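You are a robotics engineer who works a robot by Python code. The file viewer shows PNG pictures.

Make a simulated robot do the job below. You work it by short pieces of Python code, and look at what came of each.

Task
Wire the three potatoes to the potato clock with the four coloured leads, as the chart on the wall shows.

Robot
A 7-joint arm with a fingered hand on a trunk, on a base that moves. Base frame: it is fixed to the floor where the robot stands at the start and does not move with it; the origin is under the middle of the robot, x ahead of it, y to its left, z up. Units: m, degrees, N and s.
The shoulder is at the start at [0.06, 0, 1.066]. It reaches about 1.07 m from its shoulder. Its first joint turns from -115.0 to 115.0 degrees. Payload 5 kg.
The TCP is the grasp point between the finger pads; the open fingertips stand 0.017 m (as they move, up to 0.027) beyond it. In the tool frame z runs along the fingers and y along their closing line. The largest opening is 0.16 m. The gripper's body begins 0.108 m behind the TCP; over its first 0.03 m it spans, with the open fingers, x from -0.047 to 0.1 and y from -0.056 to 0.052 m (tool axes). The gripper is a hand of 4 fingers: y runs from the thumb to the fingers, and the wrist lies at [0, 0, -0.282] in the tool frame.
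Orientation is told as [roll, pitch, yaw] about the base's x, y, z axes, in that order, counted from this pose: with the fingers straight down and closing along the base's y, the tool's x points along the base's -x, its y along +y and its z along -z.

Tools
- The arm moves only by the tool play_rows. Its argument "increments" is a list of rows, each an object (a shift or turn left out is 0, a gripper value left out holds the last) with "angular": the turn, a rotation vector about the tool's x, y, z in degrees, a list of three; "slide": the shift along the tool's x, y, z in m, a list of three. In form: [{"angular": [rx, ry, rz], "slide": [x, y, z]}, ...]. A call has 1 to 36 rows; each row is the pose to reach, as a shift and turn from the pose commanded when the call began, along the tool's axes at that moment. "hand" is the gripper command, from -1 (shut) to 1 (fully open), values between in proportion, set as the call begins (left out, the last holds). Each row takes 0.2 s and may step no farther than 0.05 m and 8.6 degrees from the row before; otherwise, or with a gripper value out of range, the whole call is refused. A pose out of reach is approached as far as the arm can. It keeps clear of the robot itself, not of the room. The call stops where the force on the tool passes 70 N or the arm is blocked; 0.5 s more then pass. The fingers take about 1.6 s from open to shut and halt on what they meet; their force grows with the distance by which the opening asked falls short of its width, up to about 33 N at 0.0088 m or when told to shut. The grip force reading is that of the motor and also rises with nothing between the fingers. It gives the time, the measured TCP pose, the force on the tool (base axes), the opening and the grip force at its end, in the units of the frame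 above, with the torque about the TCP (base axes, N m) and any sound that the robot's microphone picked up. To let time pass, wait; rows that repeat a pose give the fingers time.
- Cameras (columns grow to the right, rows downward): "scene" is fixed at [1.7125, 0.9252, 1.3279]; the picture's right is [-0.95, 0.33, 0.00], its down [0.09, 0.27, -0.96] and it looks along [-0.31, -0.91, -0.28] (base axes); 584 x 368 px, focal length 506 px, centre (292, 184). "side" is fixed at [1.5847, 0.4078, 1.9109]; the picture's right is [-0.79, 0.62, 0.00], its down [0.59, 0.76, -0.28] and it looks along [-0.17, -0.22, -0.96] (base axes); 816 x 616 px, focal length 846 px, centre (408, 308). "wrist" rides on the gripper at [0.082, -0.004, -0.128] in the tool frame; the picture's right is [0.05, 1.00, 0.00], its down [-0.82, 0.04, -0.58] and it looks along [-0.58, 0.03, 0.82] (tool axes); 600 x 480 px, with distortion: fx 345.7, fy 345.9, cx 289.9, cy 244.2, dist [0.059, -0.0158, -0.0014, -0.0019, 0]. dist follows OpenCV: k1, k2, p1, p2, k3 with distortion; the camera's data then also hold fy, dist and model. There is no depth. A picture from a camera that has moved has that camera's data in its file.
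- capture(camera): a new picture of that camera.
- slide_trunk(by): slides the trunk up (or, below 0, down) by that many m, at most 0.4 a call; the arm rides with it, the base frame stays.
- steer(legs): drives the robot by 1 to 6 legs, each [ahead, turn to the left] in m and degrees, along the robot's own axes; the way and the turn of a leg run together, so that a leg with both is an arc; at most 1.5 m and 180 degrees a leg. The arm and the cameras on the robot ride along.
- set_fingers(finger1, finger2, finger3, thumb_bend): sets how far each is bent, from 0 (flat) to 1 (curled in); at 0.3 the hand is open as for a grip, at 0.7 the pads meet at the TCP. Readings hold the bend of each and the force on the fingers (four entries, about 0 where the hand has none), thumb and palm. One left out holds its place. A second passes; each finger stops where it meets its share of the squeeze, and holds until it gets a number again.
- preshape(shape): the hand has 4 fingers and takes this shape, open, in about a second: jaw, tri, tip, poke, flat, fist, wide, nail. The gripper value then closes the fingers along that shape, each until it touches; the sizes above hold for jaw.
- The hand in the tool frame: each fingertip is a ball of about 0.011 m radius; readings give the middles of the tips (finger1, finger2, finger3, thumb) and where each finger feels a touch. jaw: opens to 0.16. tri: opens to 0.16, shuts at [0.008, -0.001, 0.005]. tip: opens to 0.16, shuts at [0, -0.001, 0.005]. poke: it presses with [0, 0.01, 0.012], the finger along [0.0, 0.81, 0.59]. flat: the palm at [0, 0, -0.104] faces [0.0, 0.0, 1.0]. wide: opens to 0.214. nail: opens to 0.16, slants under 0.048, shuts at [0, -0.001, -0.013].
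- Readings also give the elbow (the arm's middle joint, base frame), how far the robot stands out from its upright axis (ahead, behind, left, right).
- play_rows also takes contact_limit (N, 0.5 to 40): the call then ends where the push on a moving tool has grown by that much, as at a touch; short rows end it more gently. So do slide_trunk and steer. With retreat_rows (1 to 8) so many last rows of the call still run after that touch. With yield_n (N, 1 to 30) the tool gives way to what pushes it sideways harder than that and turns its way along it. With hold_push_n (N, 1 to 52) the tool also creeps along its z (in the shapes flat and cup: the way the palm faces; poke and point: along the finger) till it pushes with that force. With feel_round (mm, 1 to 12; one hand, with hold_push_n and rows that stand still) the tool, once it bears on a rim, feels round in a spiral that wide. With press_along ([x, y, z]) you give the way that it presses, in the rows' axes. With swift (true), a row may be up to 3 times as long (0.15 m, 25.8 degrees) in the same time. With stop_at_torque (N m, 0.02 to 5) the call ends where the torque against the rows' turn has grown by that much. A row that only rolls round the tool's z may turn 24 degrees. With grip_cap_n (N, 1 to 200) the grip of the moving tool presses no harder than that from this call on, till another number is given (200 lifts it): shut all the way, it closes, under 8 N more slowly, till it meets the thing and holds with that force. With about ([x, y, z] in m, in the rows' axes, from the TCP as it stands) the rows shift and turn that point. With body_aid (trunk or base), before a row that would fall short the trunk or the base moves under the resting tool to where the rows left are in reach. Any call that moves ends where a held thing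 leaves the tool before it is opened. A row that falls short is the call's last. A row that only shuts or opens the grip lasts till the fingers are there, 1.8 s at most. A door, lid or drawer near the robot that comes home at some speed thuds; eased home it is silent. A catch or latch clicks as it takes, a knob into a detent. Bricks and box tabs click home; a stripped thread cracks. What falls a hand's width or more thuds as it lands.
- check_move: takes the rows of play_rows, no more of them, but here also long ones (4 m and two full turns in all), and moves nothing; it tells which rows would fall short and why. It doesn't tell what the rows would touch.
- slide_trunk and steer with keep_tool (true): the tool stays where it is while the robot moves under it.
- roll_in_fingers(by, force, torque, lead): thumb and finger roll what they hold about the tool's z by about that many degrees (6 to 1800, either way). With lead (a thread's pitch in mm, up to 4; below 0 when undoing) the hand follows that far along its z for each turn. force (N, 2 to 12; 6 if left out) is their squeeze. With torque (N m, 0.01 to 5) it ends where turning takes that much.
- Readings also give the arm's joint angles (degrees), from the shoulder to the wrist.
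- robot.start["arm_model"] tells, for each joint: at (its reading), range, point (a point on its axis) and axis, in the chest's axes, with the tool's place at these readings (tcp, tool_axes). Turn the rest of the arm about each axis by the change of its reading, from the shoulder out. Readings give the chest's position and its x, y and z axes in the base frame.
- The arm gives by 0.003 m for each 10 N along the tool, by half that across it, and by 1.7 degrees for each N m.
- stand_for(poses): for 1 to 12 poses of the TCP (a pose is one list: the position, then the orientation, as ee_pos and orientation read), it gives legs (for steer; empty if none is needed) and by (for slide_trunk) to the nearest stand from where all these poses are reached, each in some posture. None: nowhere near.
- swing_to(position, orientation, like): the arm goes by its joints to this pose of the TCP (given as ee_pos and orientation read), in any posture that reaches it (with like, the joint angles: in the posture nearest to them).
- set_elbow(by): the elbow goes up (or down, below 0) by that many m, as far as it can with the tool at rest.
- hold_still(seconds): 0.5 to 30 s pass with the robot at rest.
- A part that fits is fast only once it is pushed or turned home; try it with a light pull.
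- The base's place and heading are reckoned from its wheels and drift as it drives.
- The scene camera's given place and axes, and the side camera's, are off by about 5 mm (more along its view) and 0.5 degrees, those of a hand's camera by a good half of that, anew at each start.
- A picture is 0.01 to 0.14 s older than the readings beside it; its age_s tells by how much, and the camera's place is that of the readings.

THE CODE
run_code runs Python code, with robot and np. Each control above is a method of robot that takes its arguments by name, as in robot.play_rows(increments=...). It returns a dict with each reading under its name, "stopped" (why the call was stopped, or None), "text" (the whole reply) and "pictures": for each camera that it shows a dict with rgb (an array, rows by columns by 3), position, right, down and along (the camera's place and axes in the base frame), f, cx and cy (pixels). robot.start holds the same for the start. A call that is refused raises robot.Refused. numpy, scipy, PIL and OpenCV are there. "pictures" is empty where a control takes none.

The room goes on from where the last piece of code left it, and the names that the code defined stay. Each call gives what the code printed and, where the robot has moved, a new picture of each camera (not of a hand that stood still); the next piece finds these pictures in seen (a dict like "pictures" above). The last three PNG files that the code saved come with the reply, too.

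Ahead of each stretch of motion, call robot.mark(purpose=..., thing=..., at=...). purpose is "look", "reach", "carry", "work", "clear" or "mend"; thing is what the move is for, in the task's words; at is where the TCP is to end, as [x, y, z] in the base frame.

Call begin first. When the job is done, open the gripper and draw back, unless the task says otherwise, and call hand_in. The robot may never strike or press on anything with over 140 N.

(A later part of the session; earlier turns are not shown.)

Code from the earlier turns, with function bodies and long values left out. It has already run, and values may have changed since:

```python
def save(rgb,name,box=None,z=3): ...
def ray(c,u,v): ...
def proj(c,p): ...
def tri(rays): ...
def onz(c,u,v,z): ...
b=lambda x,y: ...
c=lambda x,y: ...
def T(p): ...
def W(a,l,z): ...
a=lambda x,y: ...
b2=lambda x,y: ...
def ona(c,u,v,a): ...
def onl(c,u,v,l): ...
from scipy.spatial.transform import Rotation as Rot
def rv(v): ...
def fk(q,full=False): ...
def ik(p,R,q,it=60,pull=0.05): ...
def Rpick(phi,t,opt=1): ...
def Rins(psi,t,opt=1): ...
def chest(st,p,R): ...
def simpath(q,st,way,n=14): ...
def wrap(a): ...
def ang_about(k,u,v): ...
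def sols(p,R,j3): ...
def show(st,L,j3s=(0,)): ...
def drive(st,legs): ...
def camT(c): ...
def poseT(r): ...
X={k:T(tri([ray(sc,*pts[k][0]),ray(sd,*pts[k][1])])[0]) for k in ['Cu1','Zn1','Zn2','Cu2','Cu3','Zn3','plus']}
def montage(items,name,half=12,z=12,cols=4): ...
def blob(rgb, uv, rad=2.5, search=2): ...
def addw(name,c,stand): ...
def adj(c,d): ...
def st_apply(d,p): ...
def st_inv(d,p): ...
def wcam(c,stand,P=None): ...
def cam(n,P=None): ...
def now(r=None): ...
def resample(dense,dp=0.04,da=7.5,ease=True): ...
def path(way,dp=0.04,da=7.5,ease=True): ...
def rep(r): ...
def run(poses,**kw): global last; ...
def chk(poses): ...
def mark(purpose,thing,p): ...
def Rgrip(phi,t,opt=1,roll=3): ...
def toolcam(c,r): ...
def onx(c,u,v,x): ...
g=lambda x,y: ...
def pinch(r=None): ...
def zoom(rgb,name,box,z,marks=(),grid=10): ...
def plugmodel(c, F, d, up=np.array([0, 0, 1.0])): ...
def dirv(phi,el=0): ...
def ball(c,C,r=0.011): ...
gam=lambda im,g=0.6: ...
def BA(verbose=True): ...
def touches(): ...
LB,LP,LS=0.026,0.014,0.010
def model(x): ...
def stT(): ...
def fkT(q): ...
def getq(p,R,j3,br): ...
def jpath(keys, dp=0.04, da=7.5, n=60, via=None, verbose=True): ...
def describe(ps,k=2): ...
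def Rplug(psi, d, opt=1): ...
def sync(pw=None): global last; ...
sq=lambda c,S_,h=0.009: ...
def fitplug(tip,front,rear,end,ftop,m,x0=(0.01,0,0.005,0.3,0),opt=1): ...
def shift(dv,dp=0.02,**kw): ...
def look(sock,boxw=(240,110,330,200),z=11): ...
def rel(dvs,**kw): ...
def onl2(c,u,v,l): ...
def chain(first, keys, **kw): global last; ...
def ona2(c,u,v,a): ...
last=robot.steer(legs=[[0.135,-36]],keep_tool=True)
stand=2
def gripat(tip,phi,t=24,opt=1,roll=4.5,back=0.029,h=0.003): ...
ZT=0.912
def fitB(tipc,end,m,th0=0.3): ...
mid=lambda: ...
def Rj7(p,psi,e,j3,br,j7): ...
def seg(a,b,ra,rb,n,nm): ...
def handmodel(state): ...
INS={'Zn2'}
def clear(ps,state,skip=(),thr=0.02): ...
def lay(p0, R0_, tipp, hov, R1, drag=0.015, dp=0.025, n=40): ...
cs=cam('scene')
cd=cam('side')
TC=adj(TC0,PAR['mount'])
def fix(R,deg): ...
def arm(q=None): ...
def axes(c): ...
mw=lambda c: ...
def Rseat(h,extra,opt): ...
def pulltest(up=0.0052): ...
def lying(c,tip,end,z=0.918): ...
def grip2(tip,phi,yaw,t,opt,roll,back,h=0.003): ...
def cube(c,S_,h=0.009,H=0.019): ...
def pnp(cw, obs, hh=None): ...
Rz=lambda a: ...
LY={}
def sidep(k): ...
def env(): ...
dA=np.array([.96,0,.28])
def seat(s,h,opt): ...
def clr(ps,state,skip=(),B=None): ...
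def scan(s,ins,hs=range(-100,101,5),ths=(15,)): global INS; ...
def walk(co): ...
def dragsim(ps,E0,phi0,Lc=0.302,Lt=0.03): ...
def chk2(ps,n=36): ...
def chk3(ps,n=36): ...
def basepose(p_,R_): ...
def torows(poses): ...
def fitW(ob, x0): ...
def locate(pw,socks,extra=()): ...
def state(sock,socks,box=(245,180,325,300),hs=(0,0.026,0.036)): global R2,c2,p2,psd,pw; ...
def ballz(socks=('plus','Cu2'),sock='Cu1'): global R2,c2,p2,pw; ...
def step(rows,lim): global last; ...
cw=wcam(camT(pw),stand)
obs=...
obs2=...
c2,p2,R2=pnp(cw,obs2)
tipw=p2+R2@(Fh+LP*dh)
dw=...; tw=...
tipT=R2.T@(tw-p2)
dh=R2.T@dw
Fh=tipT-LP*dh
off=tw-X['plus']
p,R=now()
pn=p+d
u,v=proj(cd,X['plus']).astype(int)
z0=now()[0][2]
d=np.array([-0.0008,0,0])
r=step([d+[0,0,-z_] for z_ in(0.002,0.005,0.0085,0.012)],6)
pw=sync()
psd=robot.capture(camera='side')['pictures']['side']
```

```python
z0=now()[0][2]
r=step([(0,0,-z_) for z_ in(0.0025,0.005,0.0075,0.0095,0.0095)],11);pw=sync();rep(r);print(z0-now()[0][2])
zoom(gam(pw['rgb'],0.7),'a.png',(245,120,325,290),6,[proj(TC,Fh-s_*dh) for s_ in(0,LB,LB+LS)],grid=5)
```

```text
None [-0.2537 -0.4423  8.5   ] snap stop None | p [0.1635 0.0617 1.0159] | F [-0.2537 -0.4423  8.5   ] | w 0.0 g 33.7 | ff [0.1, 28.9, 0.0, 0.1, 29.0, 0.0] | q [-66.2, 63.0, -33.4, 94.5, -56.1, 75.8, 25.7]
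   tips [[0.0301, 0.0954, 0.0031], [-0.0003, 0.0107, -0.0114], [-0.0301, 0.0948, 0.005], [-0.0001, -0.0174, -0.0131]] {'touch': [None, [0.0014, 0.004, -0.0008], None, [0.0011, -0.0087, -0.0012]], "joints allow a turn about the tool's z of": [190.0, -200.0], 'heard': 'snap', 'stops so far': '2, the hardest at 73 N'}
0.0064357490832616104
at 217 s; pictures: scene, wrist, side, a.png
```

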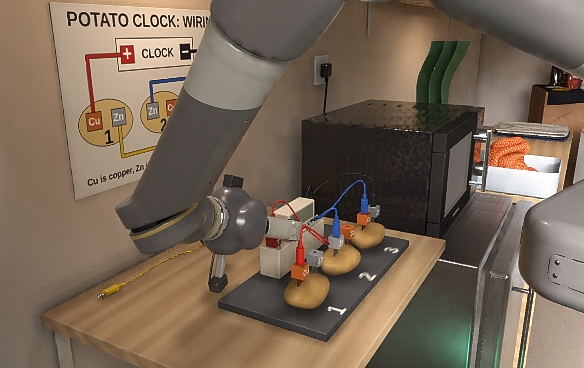

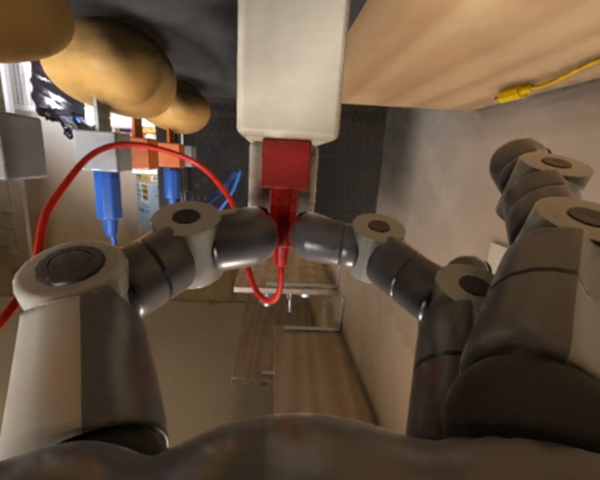

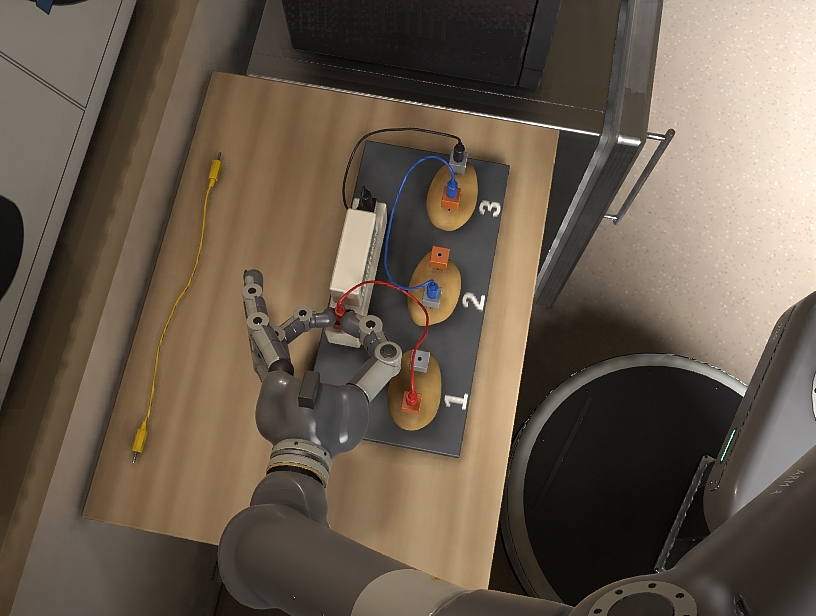

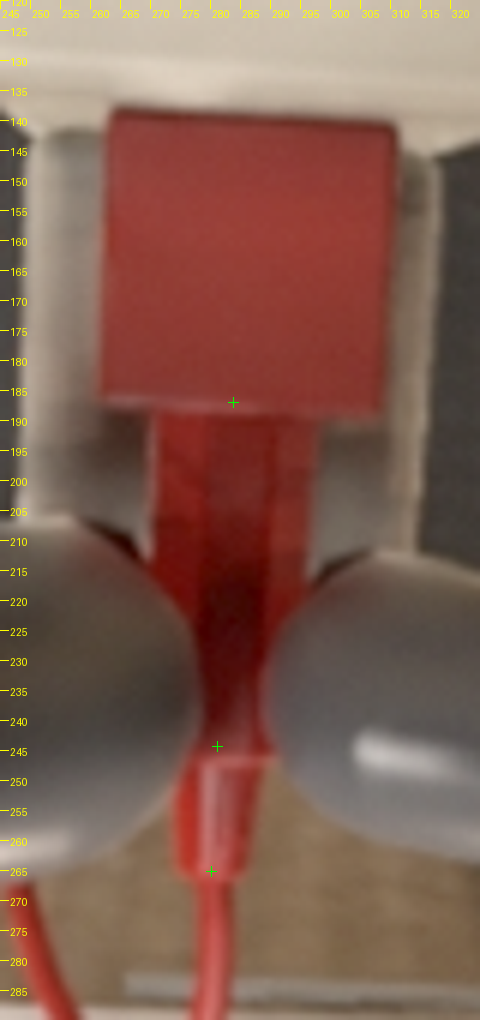

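```python
def lightpull(first):
    r=step([(0,0,first*0.55),(0,0,first),(0,0,first),(0,0,first)],30);f_=r['mean force'][2];print();tot=first
    while f_>-2.8 and tot<first+0.0028:
        s_=float(np.clip((f_+3.8)/4500,0.0005,0.0012));r=step([(0,0,s_)]*3,30);f_=r['mean force'][2];tot+=s_;print(s_)
    sync();return f_,tot
f,tot=lightpull(0.0036);print(f,tot)
pw=sync();zoom(gam(pw['rgb'],0.7),'a.png',(245,120,325,290),6,[proj(TC,Fh-s_*dh) for s_ in(0,LB,LB+LS)],grid=5)
if f<=-2.8:
    INS.add('plus');mark('clear','red plug in the plus of the clock',now()[0])
    rel([(0,0,-0.001)]*3,hand=-0.72);pw=sync()
    zoom(gam(pw['rgb'],0.7),'b.png',(245,120,325,290),6,[proj(TC,Fh-s_*dh) for s_ in(0,LB,LB+LS)],grid=5)
```

```text
None [-0.2916 -0.0905 -2.38  ] None 
None [-1.0554 -0.2198 -4.53  ] None 0.0005
-4.53 0.0040999999999999995
stop None | p [0.1634 0.0611 1.0181] | F [-0.0285  0.4233 -0.1   ] | w 0.0219 g 0.2 | ff [0.0, 0.0, 0.0, 0.0, 0.0, 0.1] | q [-66.2, 62.8, -33.4, 94.6, -56.1, 75.8, 25.6]
   tips [[0.0303, 0.1245, -0.015], [-0.0004, 0.0222, -0.0115], [-0.0308, 0.1241, -0.0152], [-0.0004, -0.024, -0.0147]] {'mean force': [-0.11, 0.12, -0.36], "joints allow a turn about the tool's z of": [190.0, -200.0], 'stops so far': '2, the hardest at 73 N'}
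at 222 s; pictures: scene, wrist, side, a.png, b.png
```

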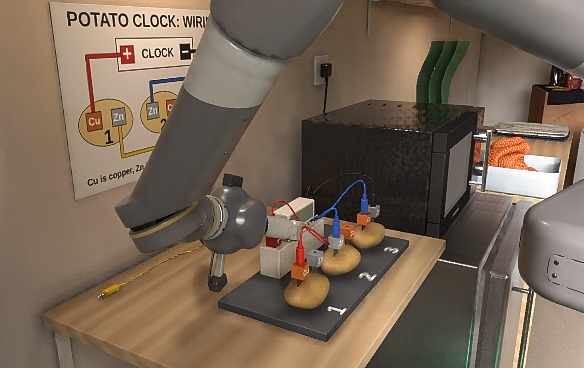

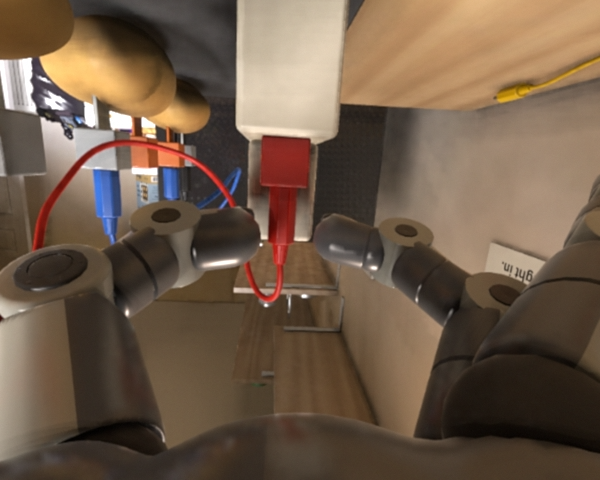

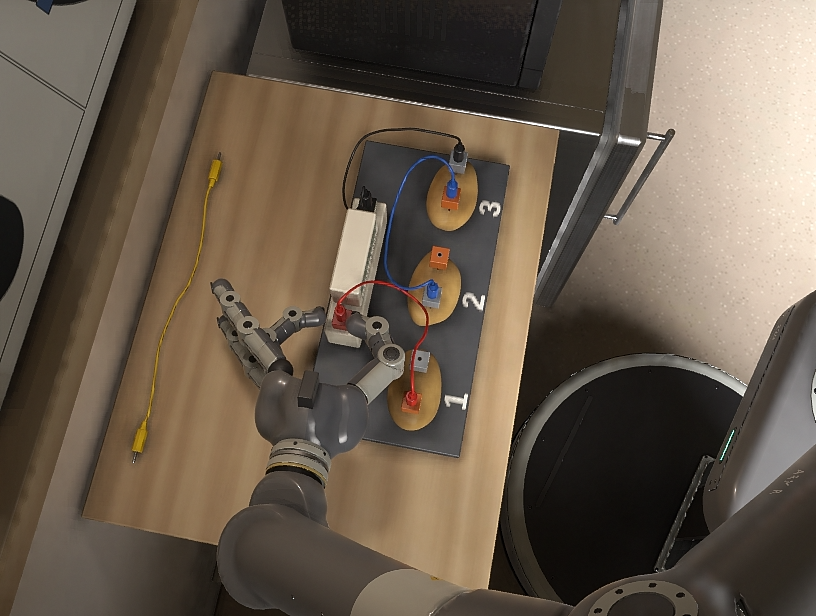

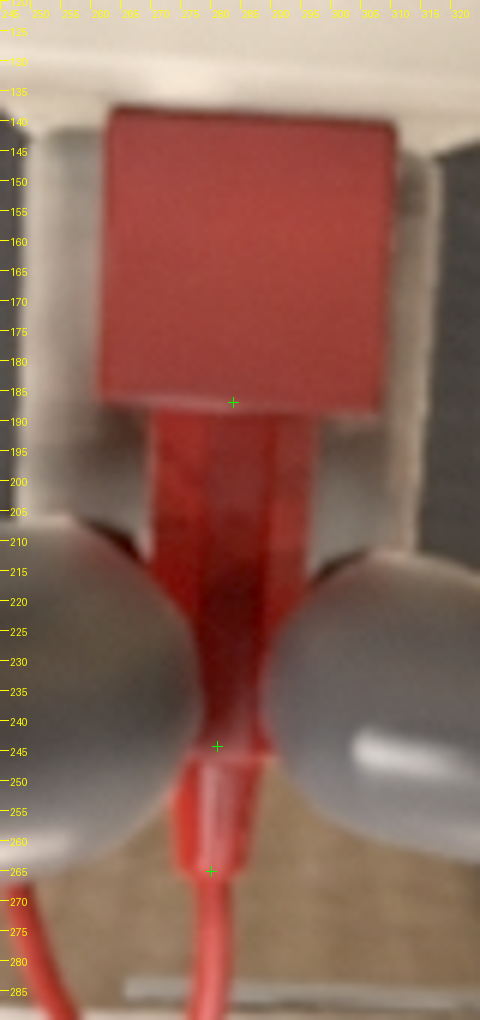

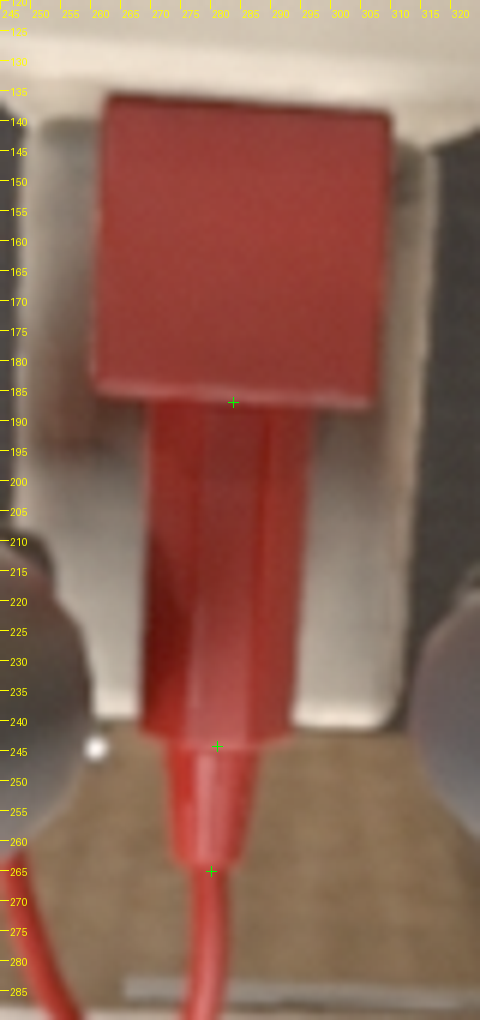

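```python
psd=robot.capture(camera='side')['pictures']['side'];psn=robot.capture(camera='scene')['pictures']['scene']
zoom(gam(psd['rgb'],0.8),'a.png',(330,270,450,415),7,[proj(cd,X['Zn1']+[0,0,z_]) for z_ in(0,0.02,0.04,0.06)],10)
zoom(gam(psn['rgb'],0.8),'b.png',(262,190,352,280),11,[proj(cs,X['Zn1']+[0,0,z_]) for z_ in(0,0.02,0.04,0.06)],5)
zoom(gam(psd['rgb'],0.7),'c.png',(110,400,170,475),12,plugmodel(cd,LY['yL'][0]-LP*dirv(LY['yL'][1]),dirv(LY['yL'][1])),5)
```

```text
at 222 s; pictures: a.png, b.png, c.png
```

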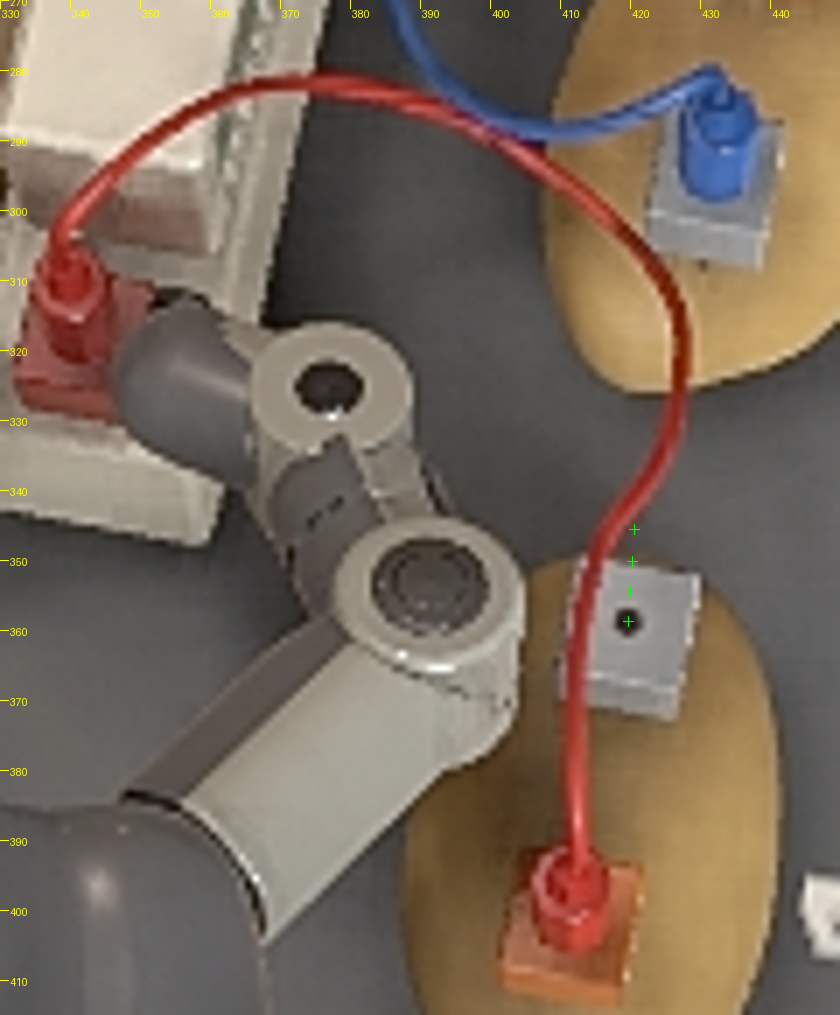

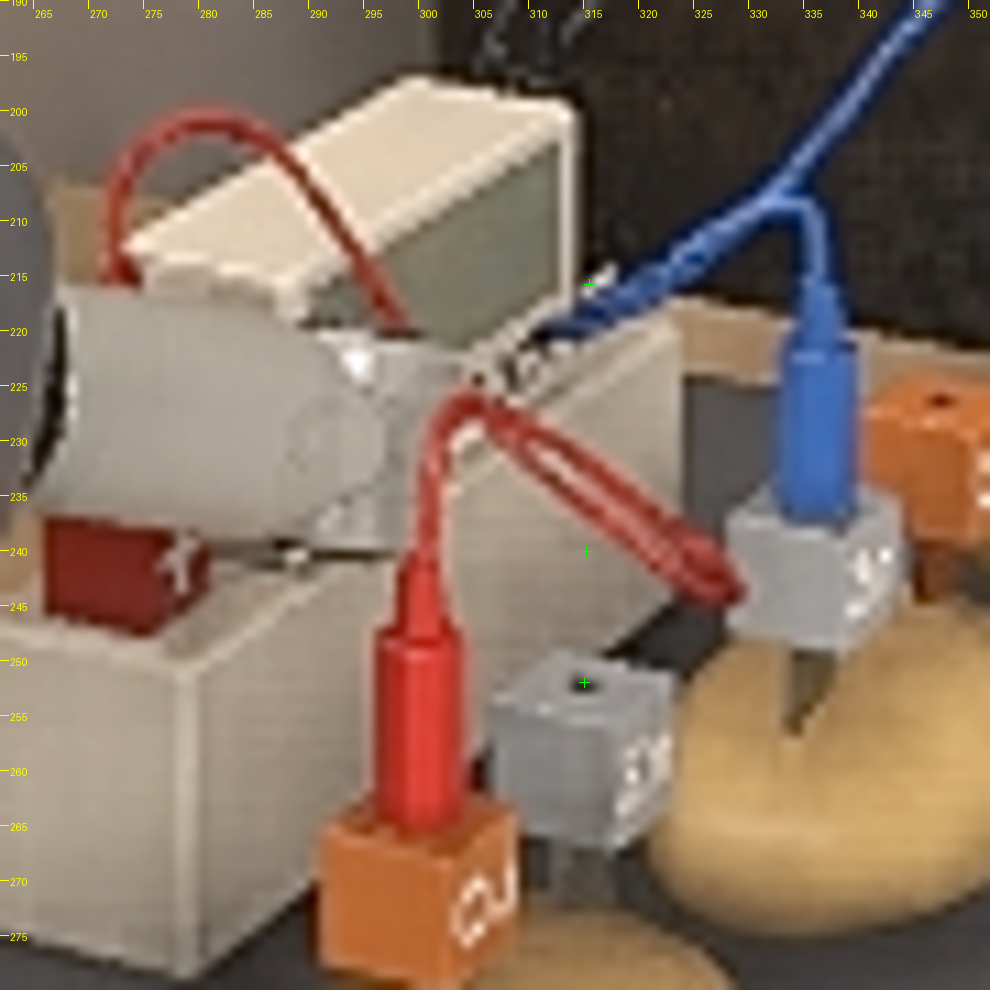

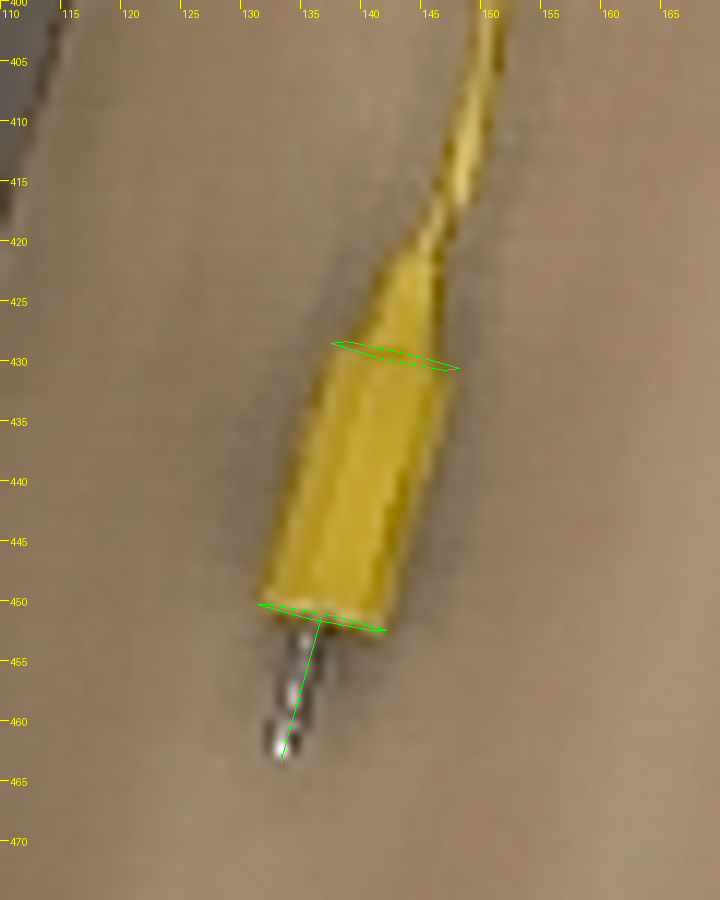

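```python
sp=[(412.3,385),(412,375),(412.5,365),(414,355),(417,345),(422,338),(426,330),(427.5,320),(424,308),(414,298)]
poly=np.array([(301,239),(301.3,232),(302.5,228),(304.5,226.3),(307,229),(312,233.3),(318,238.5),(324,243),(327.5,244.3),(329,243.5),(325,239.5)])
den=np.vstack([np.linspace(poly[i],poly[i+1],20) for i in range(len(poly)-1)])
RC=[]
for s_ in sp:
    best=min(((tri([ray(cd,*s_),ray(cs,*q_)]),q_) for q_ in den),key=lambda t:t[0][1][0])
    RC.append(best[0][0]);print(s_,np.round(best[1]),np.round((best[0][0]-X['Zn1'])*1000,1),round(best[0][1][0]*1000,1))
```

```text
(412.3, 385) [302. 229.] [ 0.9 41.  52. ] 0.0
(412, 375) [304. 227.] [ 3.2 30.7 52.4] 0.0
(412.5, 365) [307. 229.] [ 5.  18.4 44.3] 0.0
(414, 355) [310. 232.] [ 5.9  5.1 34.4] 0.1
(417, 345) [315. 236.] [ 5.1 -9.3 22.5] 0.0
(422, 338) [321. 240.] [  1.5 -20.9  11.5] 0.1
(426, 330) [325. 243.] [ -0.8 -33.2   2.2] 0.0
(427.5, 320) [328. 244.] [ -0.2 -46.6  -3.8] 0.0
(424, 308) [329. 243.] [  6.5 -61.5  -9.5] 0.0
(414, 298) [324. 243.] [ 20.3 -73.3 -17. ] 0.0
at 222 s; pictures: none, as the robot has not moved
```

```python
scan('Cu2',INS|{'Zn1'},hs=list(range(-80,-45,5))+list(range(2,18,2)),ths=(14,22))
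d22=np.array([.927,0,.375]);st=stT()
for h in(9,):
  for dd in(dA,d22):
    Rq=Rplug(h,dd,1);L=[('z%d'%(z_*1000),(X['Cu2']+[0,0,0.016+z_],Rq)) for z_ in(0,0.02,0.045,0.07)]
    for up in(0,0.06,0.11):
        show((st[0],st[1],st[2]+up,st[3]),L,(-10,))
    print(robot.stand_for(poses=[basepose(*l_[1]) for l_ in L[:3]])['text'])
```

```text
Cu2 A 14 2:3/-1 4:4/1 6:6/2 8:7/4 10:8/4 12:7/2 14:4/0 16:2/-2
Cu2 A 22 2:3/-2 4:4/0 6:5/2 8:6/3 10:8/3 12:6/2 14:4/-0
Cu2 B 14 -65:0/0 -60:5/5 -55:5/8 -50:1/6
Cu2 B 22 -65:7/7 -60:10/11 -55:6/8 -50:1/6
(np.float64(-0.42354328458561974), np.float64(0.10861411170001571), np.float64(1.2652343598395184), np.float64(-17.396834767513706))
 z0        
 z20       
 z45       
 z70       
(np.float64(-0.42354328458561974), np.float64(0.10861411170001571), np.float64(1.3252343598395184), np.float64(-17.396834767513706))
 z0        [14, 64, -10, 142, 92, 121, 36] [-4, -121, -60]
 z20       [15, 60, -10, 145, 93, 119, 38] [-7, -119, -61]
 z45       [15, 55, -10, 147, 94, 116, 41] [-9, -116, -62]
 z70       
(np.float64(-0.42354328458561974), np.float64(0.10861411170001571), np.float64(1.3752343598395185), np.float64(-17.396834767513706))
 z0        [13, 73, -10, 136, 91, 126, 33] [0, -126, -58]
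 z20       [13, 69, -10, 139, 92, 124, 34] [-1, -124, -59]
 z45       [14, 65, -10, 142, 92, 122, 36] [-4, -122, -60]
 z70       [15, 60, -10, 145, 93, 119, 38] [-7, -119, -61]
legs: []
by: 0.1
(np.float64(-0.42354328458561974), np.float64(0.10861411170001571), np.float64(1.2652343598395184), np.float64(-17.396834767513706))
 z0        
 z20       
 z45       
 z70       
(np.float64(-0.42354328458561974), np.float64(0.10861411170001571), np.float64(1.3252343598395184), np.float64(-17.396834767513706))
 z0        [13, 58, -10, 145, 100, 109, 45] [-9, -109, -65]
 z20       [14, 54, -10, 147, 101, 107, 47] [-12, -107, -65]
 z45       
 z70       
(np.float64(-0.42354328458561974), np.float64(0.10861411170001571), np.float64(1.3752343598395185), np.float64(-17.396834767513706))
 z0        [12, 68, -10, 139, 100, 115, 41] [-5, -115, -63]
 z20       [12, 64, -10, 141, 100, 113, 42] [-6, -113, -64]
 z45       [13, 59, -10, 144, 100, 110, 45] [-9, -110, -65]
 z70       [14, 54, -10, 147, 101, 107, 47] [-12, -107, -65]
legs: []
by: 0.1
at 222 s; pictures: scene, wrist, side
```

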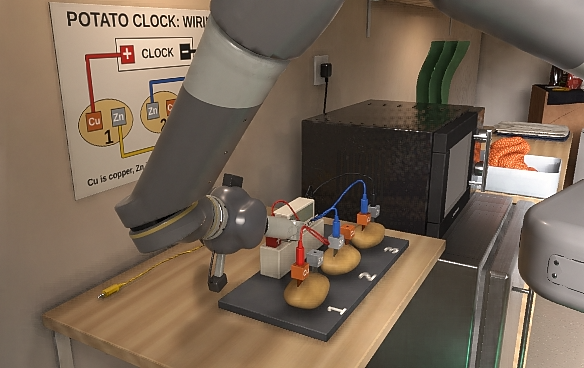

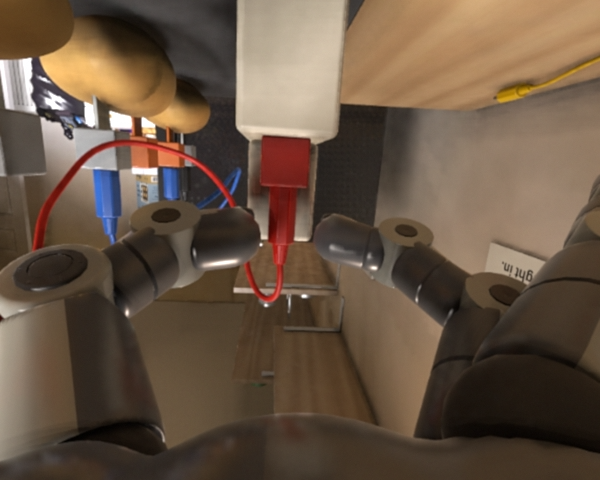

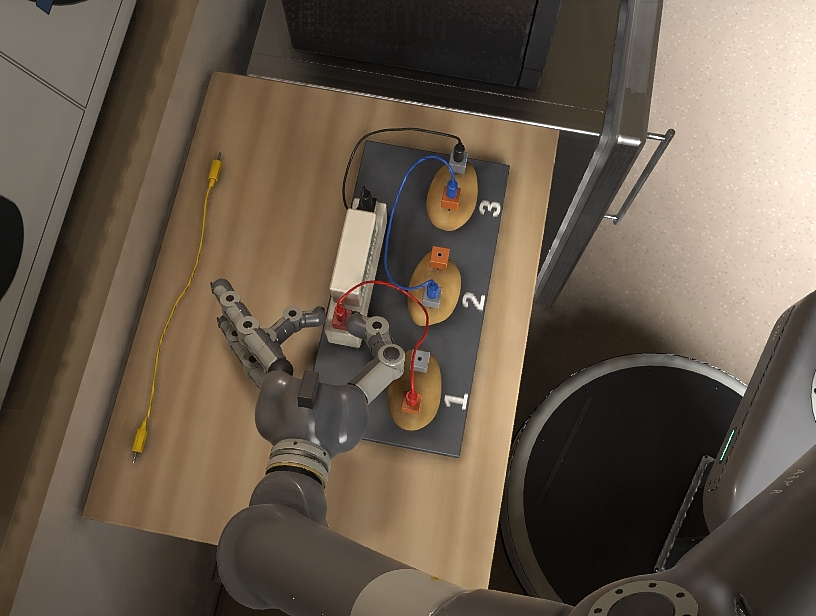

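```python
ty,phy=LY['yL'];cy=ty-0.027*dirv(phy);print(cy)
BM=np.array([0,-0.0015,-0.013])
def rake(yaw,t,a_,roll=2,h=0.0135):
    R_=Rgrip(yaw,t,-1,roll);return np.array([a_,cy[1],ZT+h])-R_@BM,R_
for yaw in(4,8,12,16):
  for t_ in(20,26,32):
    P_=rake(yaw,t_,0.396);B_={k_:v_ for k_,v_ in env().items() if k_=='wall'}
    print(yaw,t_,np.round(P_[0],4),['%.1f %s'%(clr([P_],s_,B=B_)[0]*1000,clr([P_],s_,B=B_)[2]) for s_ in('open','shut')])
show(stT(),[('rake',rake(10,26,0.396)),('rake end',rake(10,26,0.33)),('pickB',gripat([0.313,0.261],90,22,-1))],(-35,-20,-5))
P_=gripat([0.313,0.261],90,22,-1);clear([P_],'open',thr=0.03)
```

```text
[0.3719 0.2342 0.918 ]
4 20 [0.4003 0.2364 0.9133] ['-6.5 idle', '-14.7 idle']
4 26 [0.4016 0.2365 0.9139] ['-5.3 idle', '-15.2 idle']
4 32 [0.4027 0.2366 0.9145] ['-3.8 idle', '-15.3 idle']
8 20 [0.4001 0.2367 0.9133] ['2.2 idle', '-7.8 idle']
8 26 [0.4014 0.2369 0.9139] ['3.4 idle', '-8.4 idle']
8 32 [0.4026 0.237  0.9145] ['4.9 idle', '-8.5 idle']
12 20 [0.3999 0.237  0.9133] ['2.4 thumb', '-0.9 idle']
12 26 [0.4012 0.2373 0.9139] ['2.7 thumb', '-1.4 idle']
12 32 [0.4023 0.2375 0.9145] ['3.1 thumb', '-1.6 idle']
16 20 [0.3997 0.2373 0.9133] ['-0.8 thumb', '1.2 thumb']
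16 26 [0.401  0.2376 0.9139] ['-0.4 thumb', '1.5 thumb']
16 32 [0.4021 0.2379 0.9145] ['-0.0 thumb', '1.9 thumb']
(np.float64(-0.42354328458561974), np.float64(0.10861411170001571), np.float64(1.2652343598395184), np.float64(-17.396834767513706))
 rake      [-49, 66, -35, 75, 58, 35, -142] [-104, -35, 56] | [-40, 62, -20, 75, 39, 27, -129] [-127, -27, 65] | [-31, 61, -5, 75, 11, 22, -108] [-158, -22, 83]
 rake end  [-54, 60, -35, 91, 72, 30, -156] [-92, -30, 39] | [-43, 55, -20, 91, 58, 19, -144] [-113, -19, 45] | [-32, 53, -5, 91, 24, 12, -115] [-150, -12, 71]
 pickB     [-38, 71, -35, 64, 38, 82, 131] [-95, -82, -2] | [-31, 67, -20, 64, 26, 74, 138] [-112, -74, 0] | [-23, 65, -5, 64, 13, 69, 147] [-129, -69, 4]
clearance mm: {'yL4': '-6 thumb@0', 'yL3': '-6 thumb@0', 'yL5': '-2 thumb@0', 'yL2': '-1 thumb@0', 'table': '1 thumb@0', 'board': '6 idle@0', 'yL1': '13 thumb@0', 'wall': '17 thumb@0', 'yL0': '19 thumb@0'}
at 222 s; pictures: none, as the robot has not moved
```

```python
pk_,Rk=rake(11,28,0.392);p,R=now();hd=dirv(-88)
p1=p-0.035*hd+[0,0,0.012];p2_=p-0.06*hd+[0.012,0,0.04]
hk=pk_+[-0.008,0,0.03]
ps=chain([(p1,R),(p2_,R)],[(pk_+[-0.06,0,0.075],Rk,-30,-1),(hk,Rk,-30,-1)],via=[(0,0.35,(0.225,0.175,1.08)),(0,0.7,(0.275,0.22,1.05))])
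chk2(ps+[(pk_,Rk),(pk_-[0.06,0,0],Rk)]);clear(ps,'open',thr=0.04);describe(ps,2)
```

```text
miss 0.000 qmin [ -76.   30.  -33.   82. -108.  -30.   18.] qmax [-47.  61. -30. 121. -57.  86.  51.] end [ -47.   60.  -30.   82. -108.  -30.   51.]
23 every row is in reach
clearance mm: {'Cu1plug': '7 thumb@1', 'plusplug': '12 thumb@0', 'wall': '16 thumb@20', 'plus': '20 f2@0', 'yL2': '22 f2@20', 'yL4': '22 thumb@20', 'yL5': '23 thumb@20', 'yL3': '25 f2@20', 'yL0': '25 f2@20', 'yL1': '25 f2@20', 'Zn1': '27 thumb@0', 'table': '28 idle@20', 'Cu1': '29 thumb@0', 'display': '30 thumb@0', 'clock': '31 thumb@0'}
[0.161 0.074 1.02 ] z [ 0.03 -0.93 -0.38] x [-0.02  0.38 -0.93] low idle 0.981 cam 0.969
[0.172 0.121 1.058] z [ 0.04 -0.93 -0.38] x [-0.03  0.38 -0.93] low idle 1.018 cam 1.006
[0.181 0.13  1.065] z [ 0.23 -0.9  -0.37] x [-0.19  0.33 -0.92] low idle 1.016 cam 1.013
[0.192 0.142 1.072] z [ 0.4  -0.81 -0.43] x [-0.35  0.3  -0.89] low idle 1.016 cam 1.029
[0.205 0.155 1.077] z [ 0.53 -0.66 -0.53] x [-0.49  0.28 -0.83] low idle 1.022 cam 1.052
[0.219 0.169 1.08 ] z [ 0.61 -0.47 -0.64] x [-0.6   0.25 -0.76] low idle 1.032 cam 1.073
[0.237 0.187 1.077] z [ 0.64 -0.25 -0.73] x [-0.7   0.18 -0.69] low idle 1.039 cam 1.087
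[0.259 0.209 1.063] z [ 0.6  -0.05 -0.79] x [-0.79  0.06 -0.61] low idle 1.033 cam 1.088
[0.302 0.231 1.025] z [ 0.5   0.1  -0.86] x [-0.85 -0.11 -0.51] low idle 1.002 cam 1.067
[0.358 0.237 0.971] z [ 0.45  0.12 -0.89] x [-0.87 -0.16 -0.46] low idle 0.950 cam 1.020
[0.39  0.237 0.944] z [ 0.45  0.12 -0.88] x [-0.87 -0.15 -0.47] low idle 0.923 cam 0.992
at 222 s; pictures: scene, wrist, side
```

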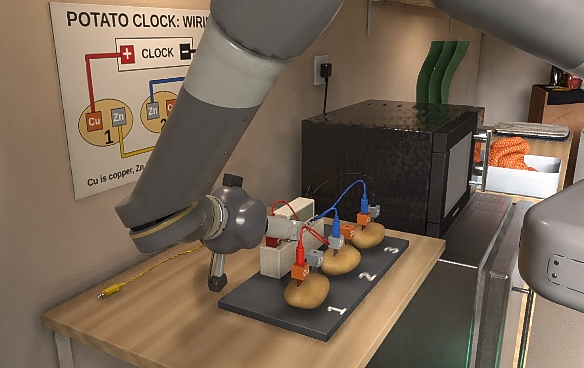

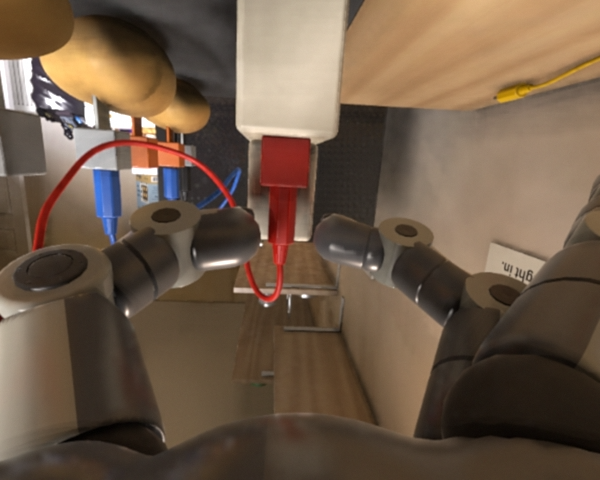

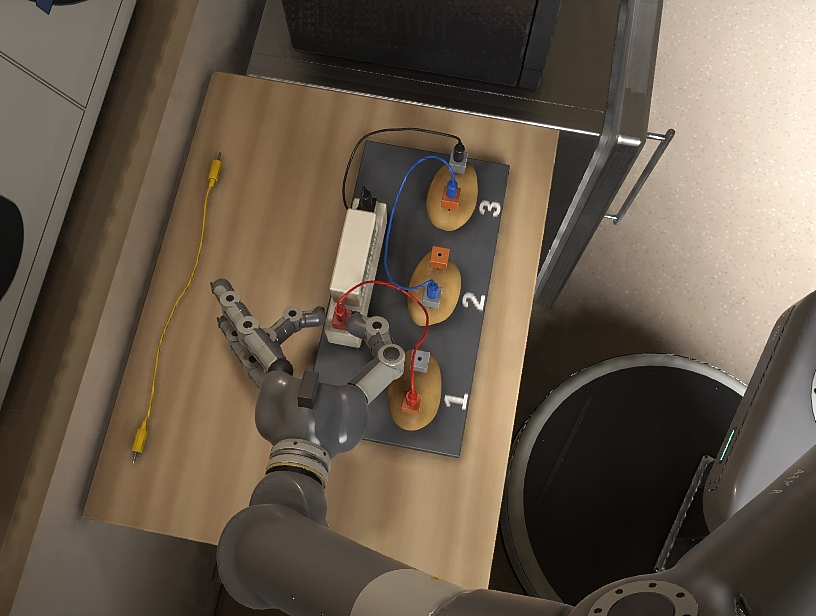

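```python
p1=p+[0.002,0.028,0.016];p2_=p+[0.018,0.05,0.048]
ps=chain([(p1,R),(p2_,R)],[(pk_+[-0.06,0,0.075],Rk,-30,-1),(hk,Rk,-30,-1)],via=[(0,0.35,(0.225,0.17,1.085)),(0,0.7,(0.275,0.22,1.05))])
ok=chk2(ps);clear(ps,'open',thr=0.02);assert ok
mark('reach','yellow lead, left plug: draw it off the wall',pk_)
run(ps)
pw=sync();cw=wcam(camT(pw),stand);p,R=now();print(p-pk_,np.degrees(Rot.from_matrix(R.T@Rk).as_rotvec()))
edge=lambda a_,z_:np.array([proj(cw,[a_,l_,z_]) for l_ in np.linspace(0.12,0.331,12)])
zoom(gam(pw['rgb'],0.7),'a.png',(180,110,400,310),5,plugmodel(cw,ty-LP*dirv(phy),dirv(phy))+[edge(0.415,ZT),edge(0.423,ZT)],10)
```

```text
miss 0.000 qmin [ -75.   30.  -33.   82. -108.  -30.   17.] qmax [-47.  60. -30. 121. -58.  86.  51.] end [ -47.   60.  -30.   82. -108.  -30.   51.]
21 every row is in reach
clearance mm: {'plusplug': '10 thumb@0', 'Cu1plug': '12 thumb@0', 'wall': '16 thumb@20'}
stop None | p [0.3903 0.2382 0.9456] | F [ 0.1601 -0.2727  0.1   ] | w 0.0219 g 0.1 | ff [0.0, 0.0, 0.0, 0.0, 0.0, 0.0] | q [-46.2, 59.1, -28.6, 81.7, -110.1, -28.8, 51.9]
   tips [[0.0303, 0.1245, -0.015], [-0.0004, 0.0222, -0.0115], [-0.0308, 0.1241, -0.0152], [-0.0004, -0.024, -0.0147]] {"joints allow a turn about the tool's z of": [120.0, -250.0], 'stops so far': '2, the hardest at 73 N'}
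[-0.0066 -0.0015  0.0296] [-0.0651  0.045   0.0263]
at 226 s; pictures: scene, wrist, side, a.png
```

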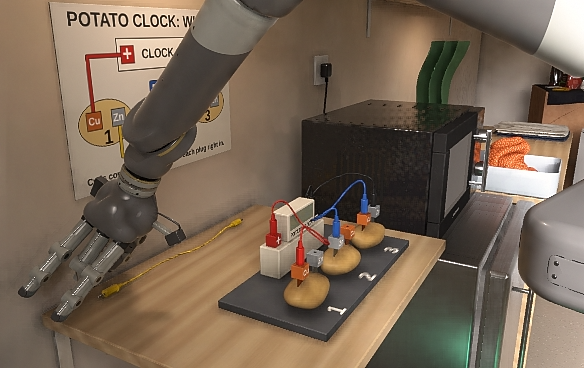

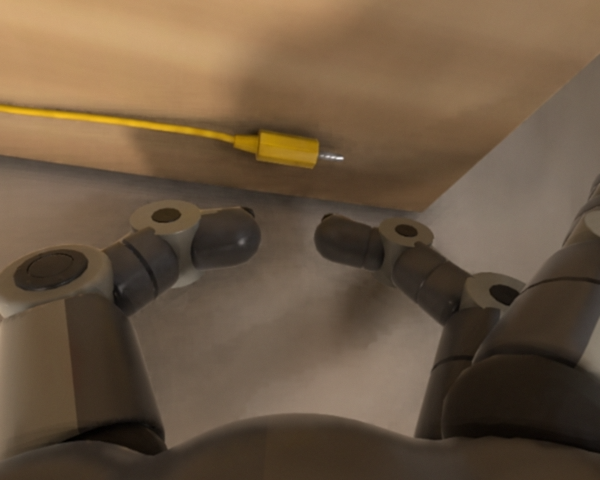

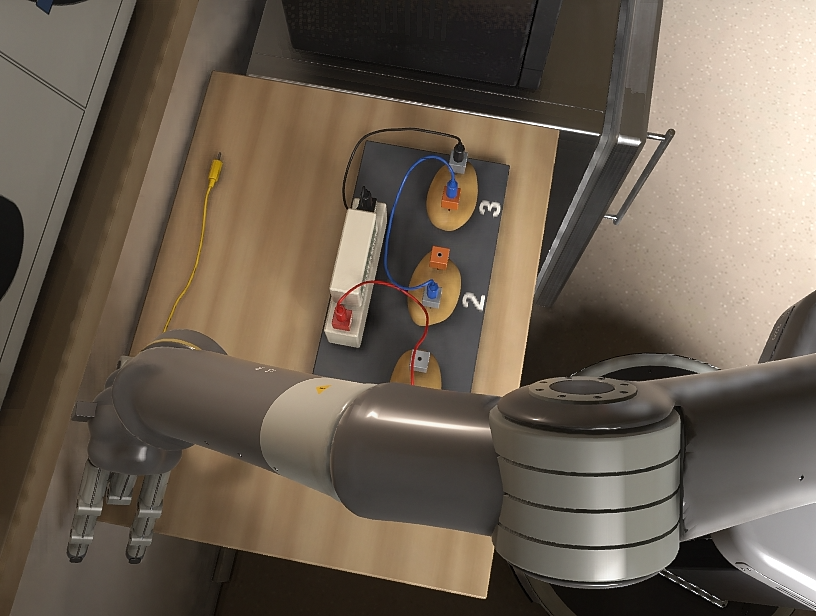

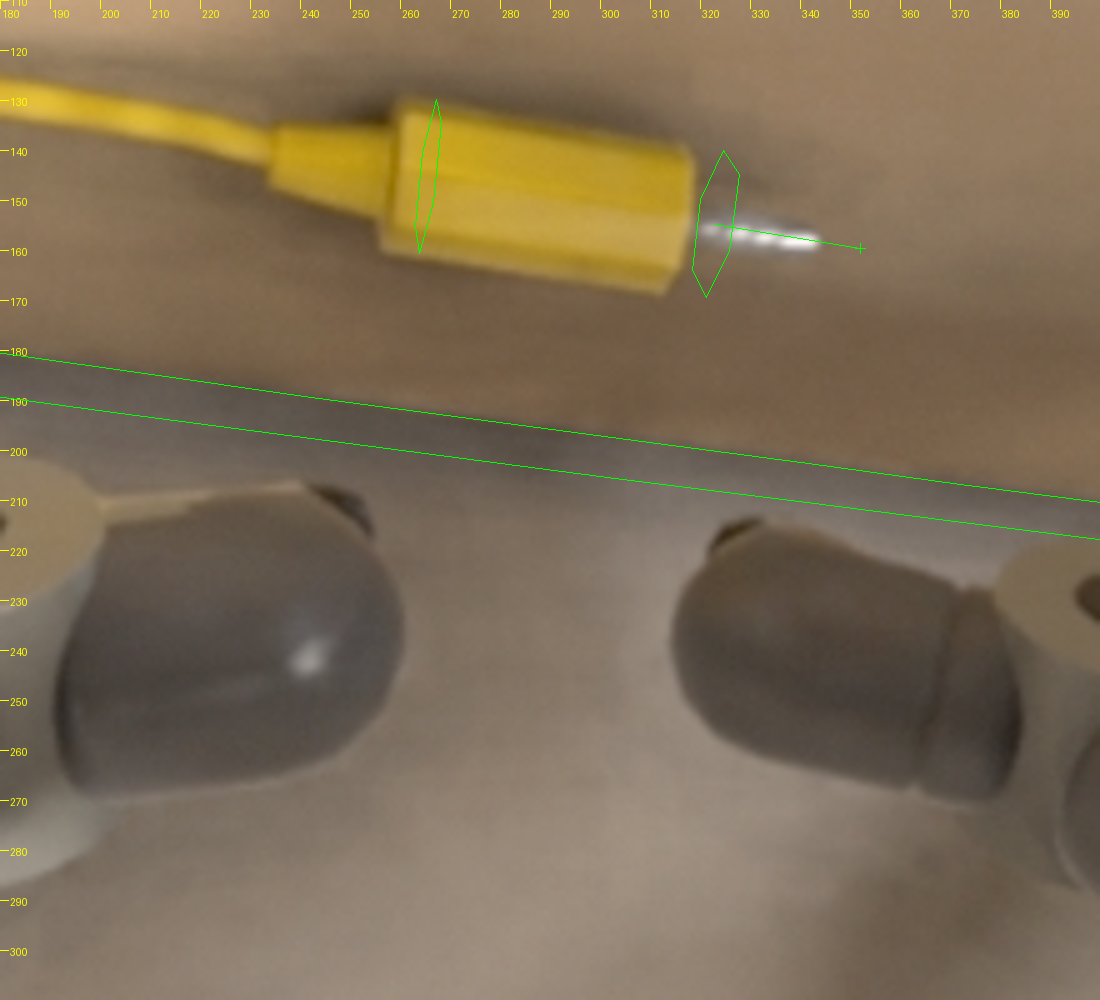

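```python
tgt=pk_+[0,-0.0033,0.0005];p,R=now();d=tgt-p
r=rel([d*np.array([0.55,0.6,0.2]),d*np.array([1,1,0.45]),d*np.array([1,1,0.7]),d*np.array([1,1,0.88]),d],hand=-0.9,contact_limit=2)
pw=sync();cw=wcam(camT(pw),stand);p,R=now();print(p-tgt,[np.round(p+R@np.array(t_),4) for t_ in last['fingertips']])
zoom(gam(pw['rgb'],0.7),'a.png',(180,110,400,310),5,[edge(0.415,ZT),edge(0.423,ZT)],10)
```

```text
stop None | p [0.3975 0.2367 0.9152] | F [ 0.1601 -0.2727  0.3   ] | w 0.0083 g 0.2 | ff [0.1, 0.0, 0.1, 0.0, 0.1, 0.0] | q [-44.6, 62.6, -27.0, 79.1, -108.6, -27.2, 49.8]
   tips [[0.0307, 0.1228, -0.0124], [-0.0001, 0.0141, -0.0116], [-0.0301, 0.1223, -0.0132], [0.0003, -0.0165, -0.0138]] {"joints allow a turn about the tool's z of": [120.0, -250.0], 'stops so far': '2, the hardest at 73 N'}
[-0.0001  0.0017  0.0017] [array([0.342 , 0.3501, 0.917 ]), array([0.3896, 0.2481, 0.927 ]), array([0.3945, 0.3586, 0.9464]), array([0.3941, 0.2178, 0.9277])]
at 228 s; pictures: scene, wrist, side, a.png
```

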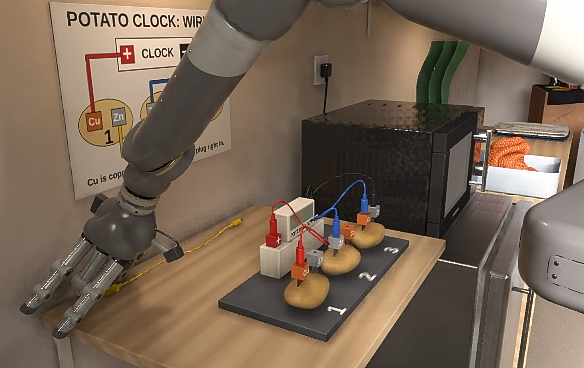

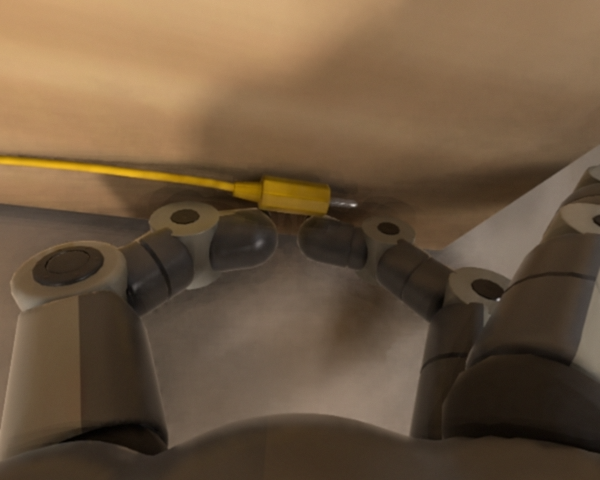

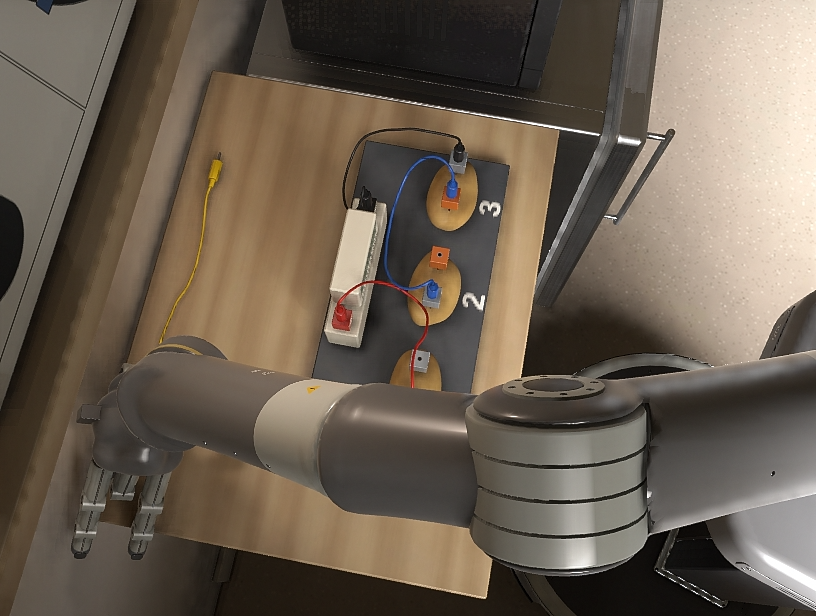

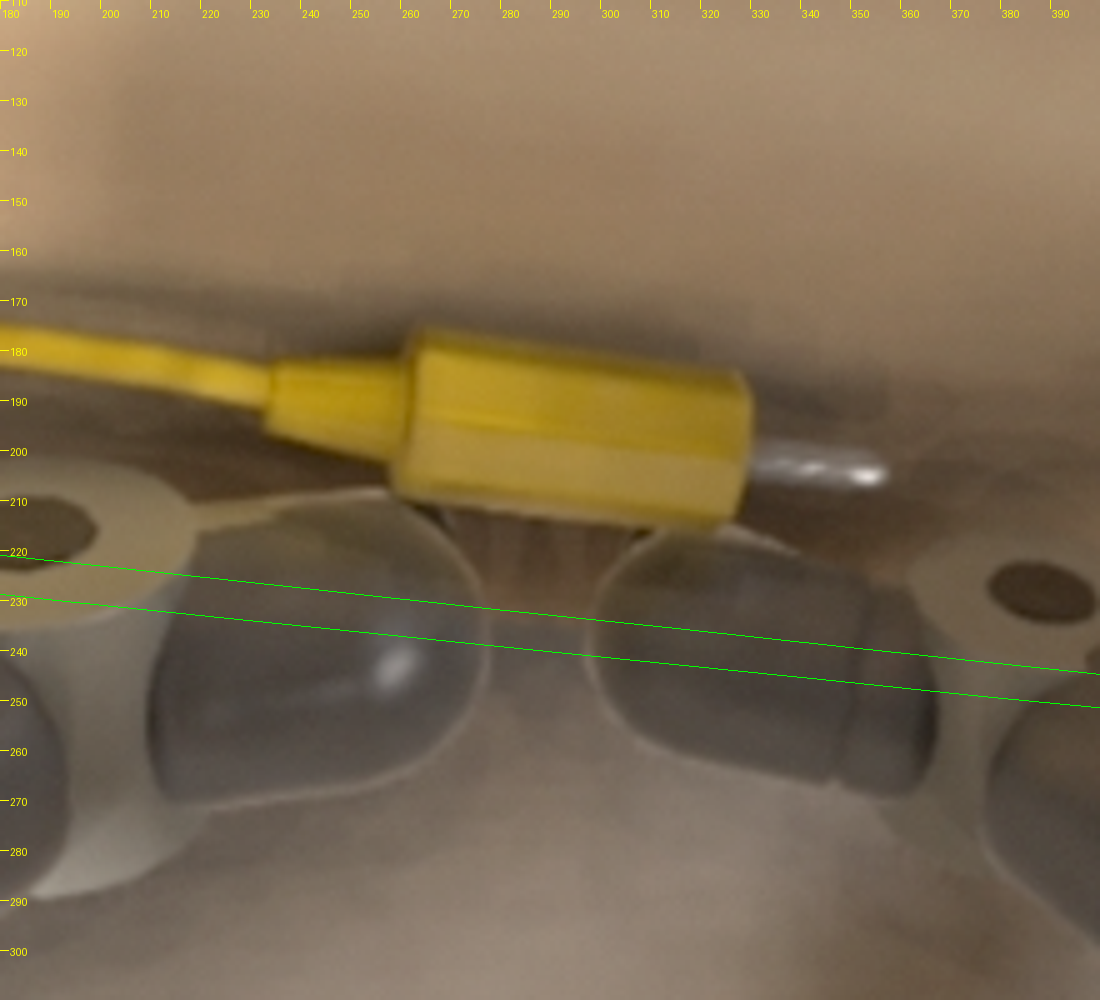

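```python
import inspect
from PIL import Image
pw=robot.capture(camera='wrist')['pictures']['wrist'];pd_=robot.capture(camera='side')['pictures']['side']
Image.fromarray(pw['rgb']).save('w.png');Image.fromarray(pd_['rgb']).save('d.png')
```

```text
at 228 s; pictures: w.png, d.png
```

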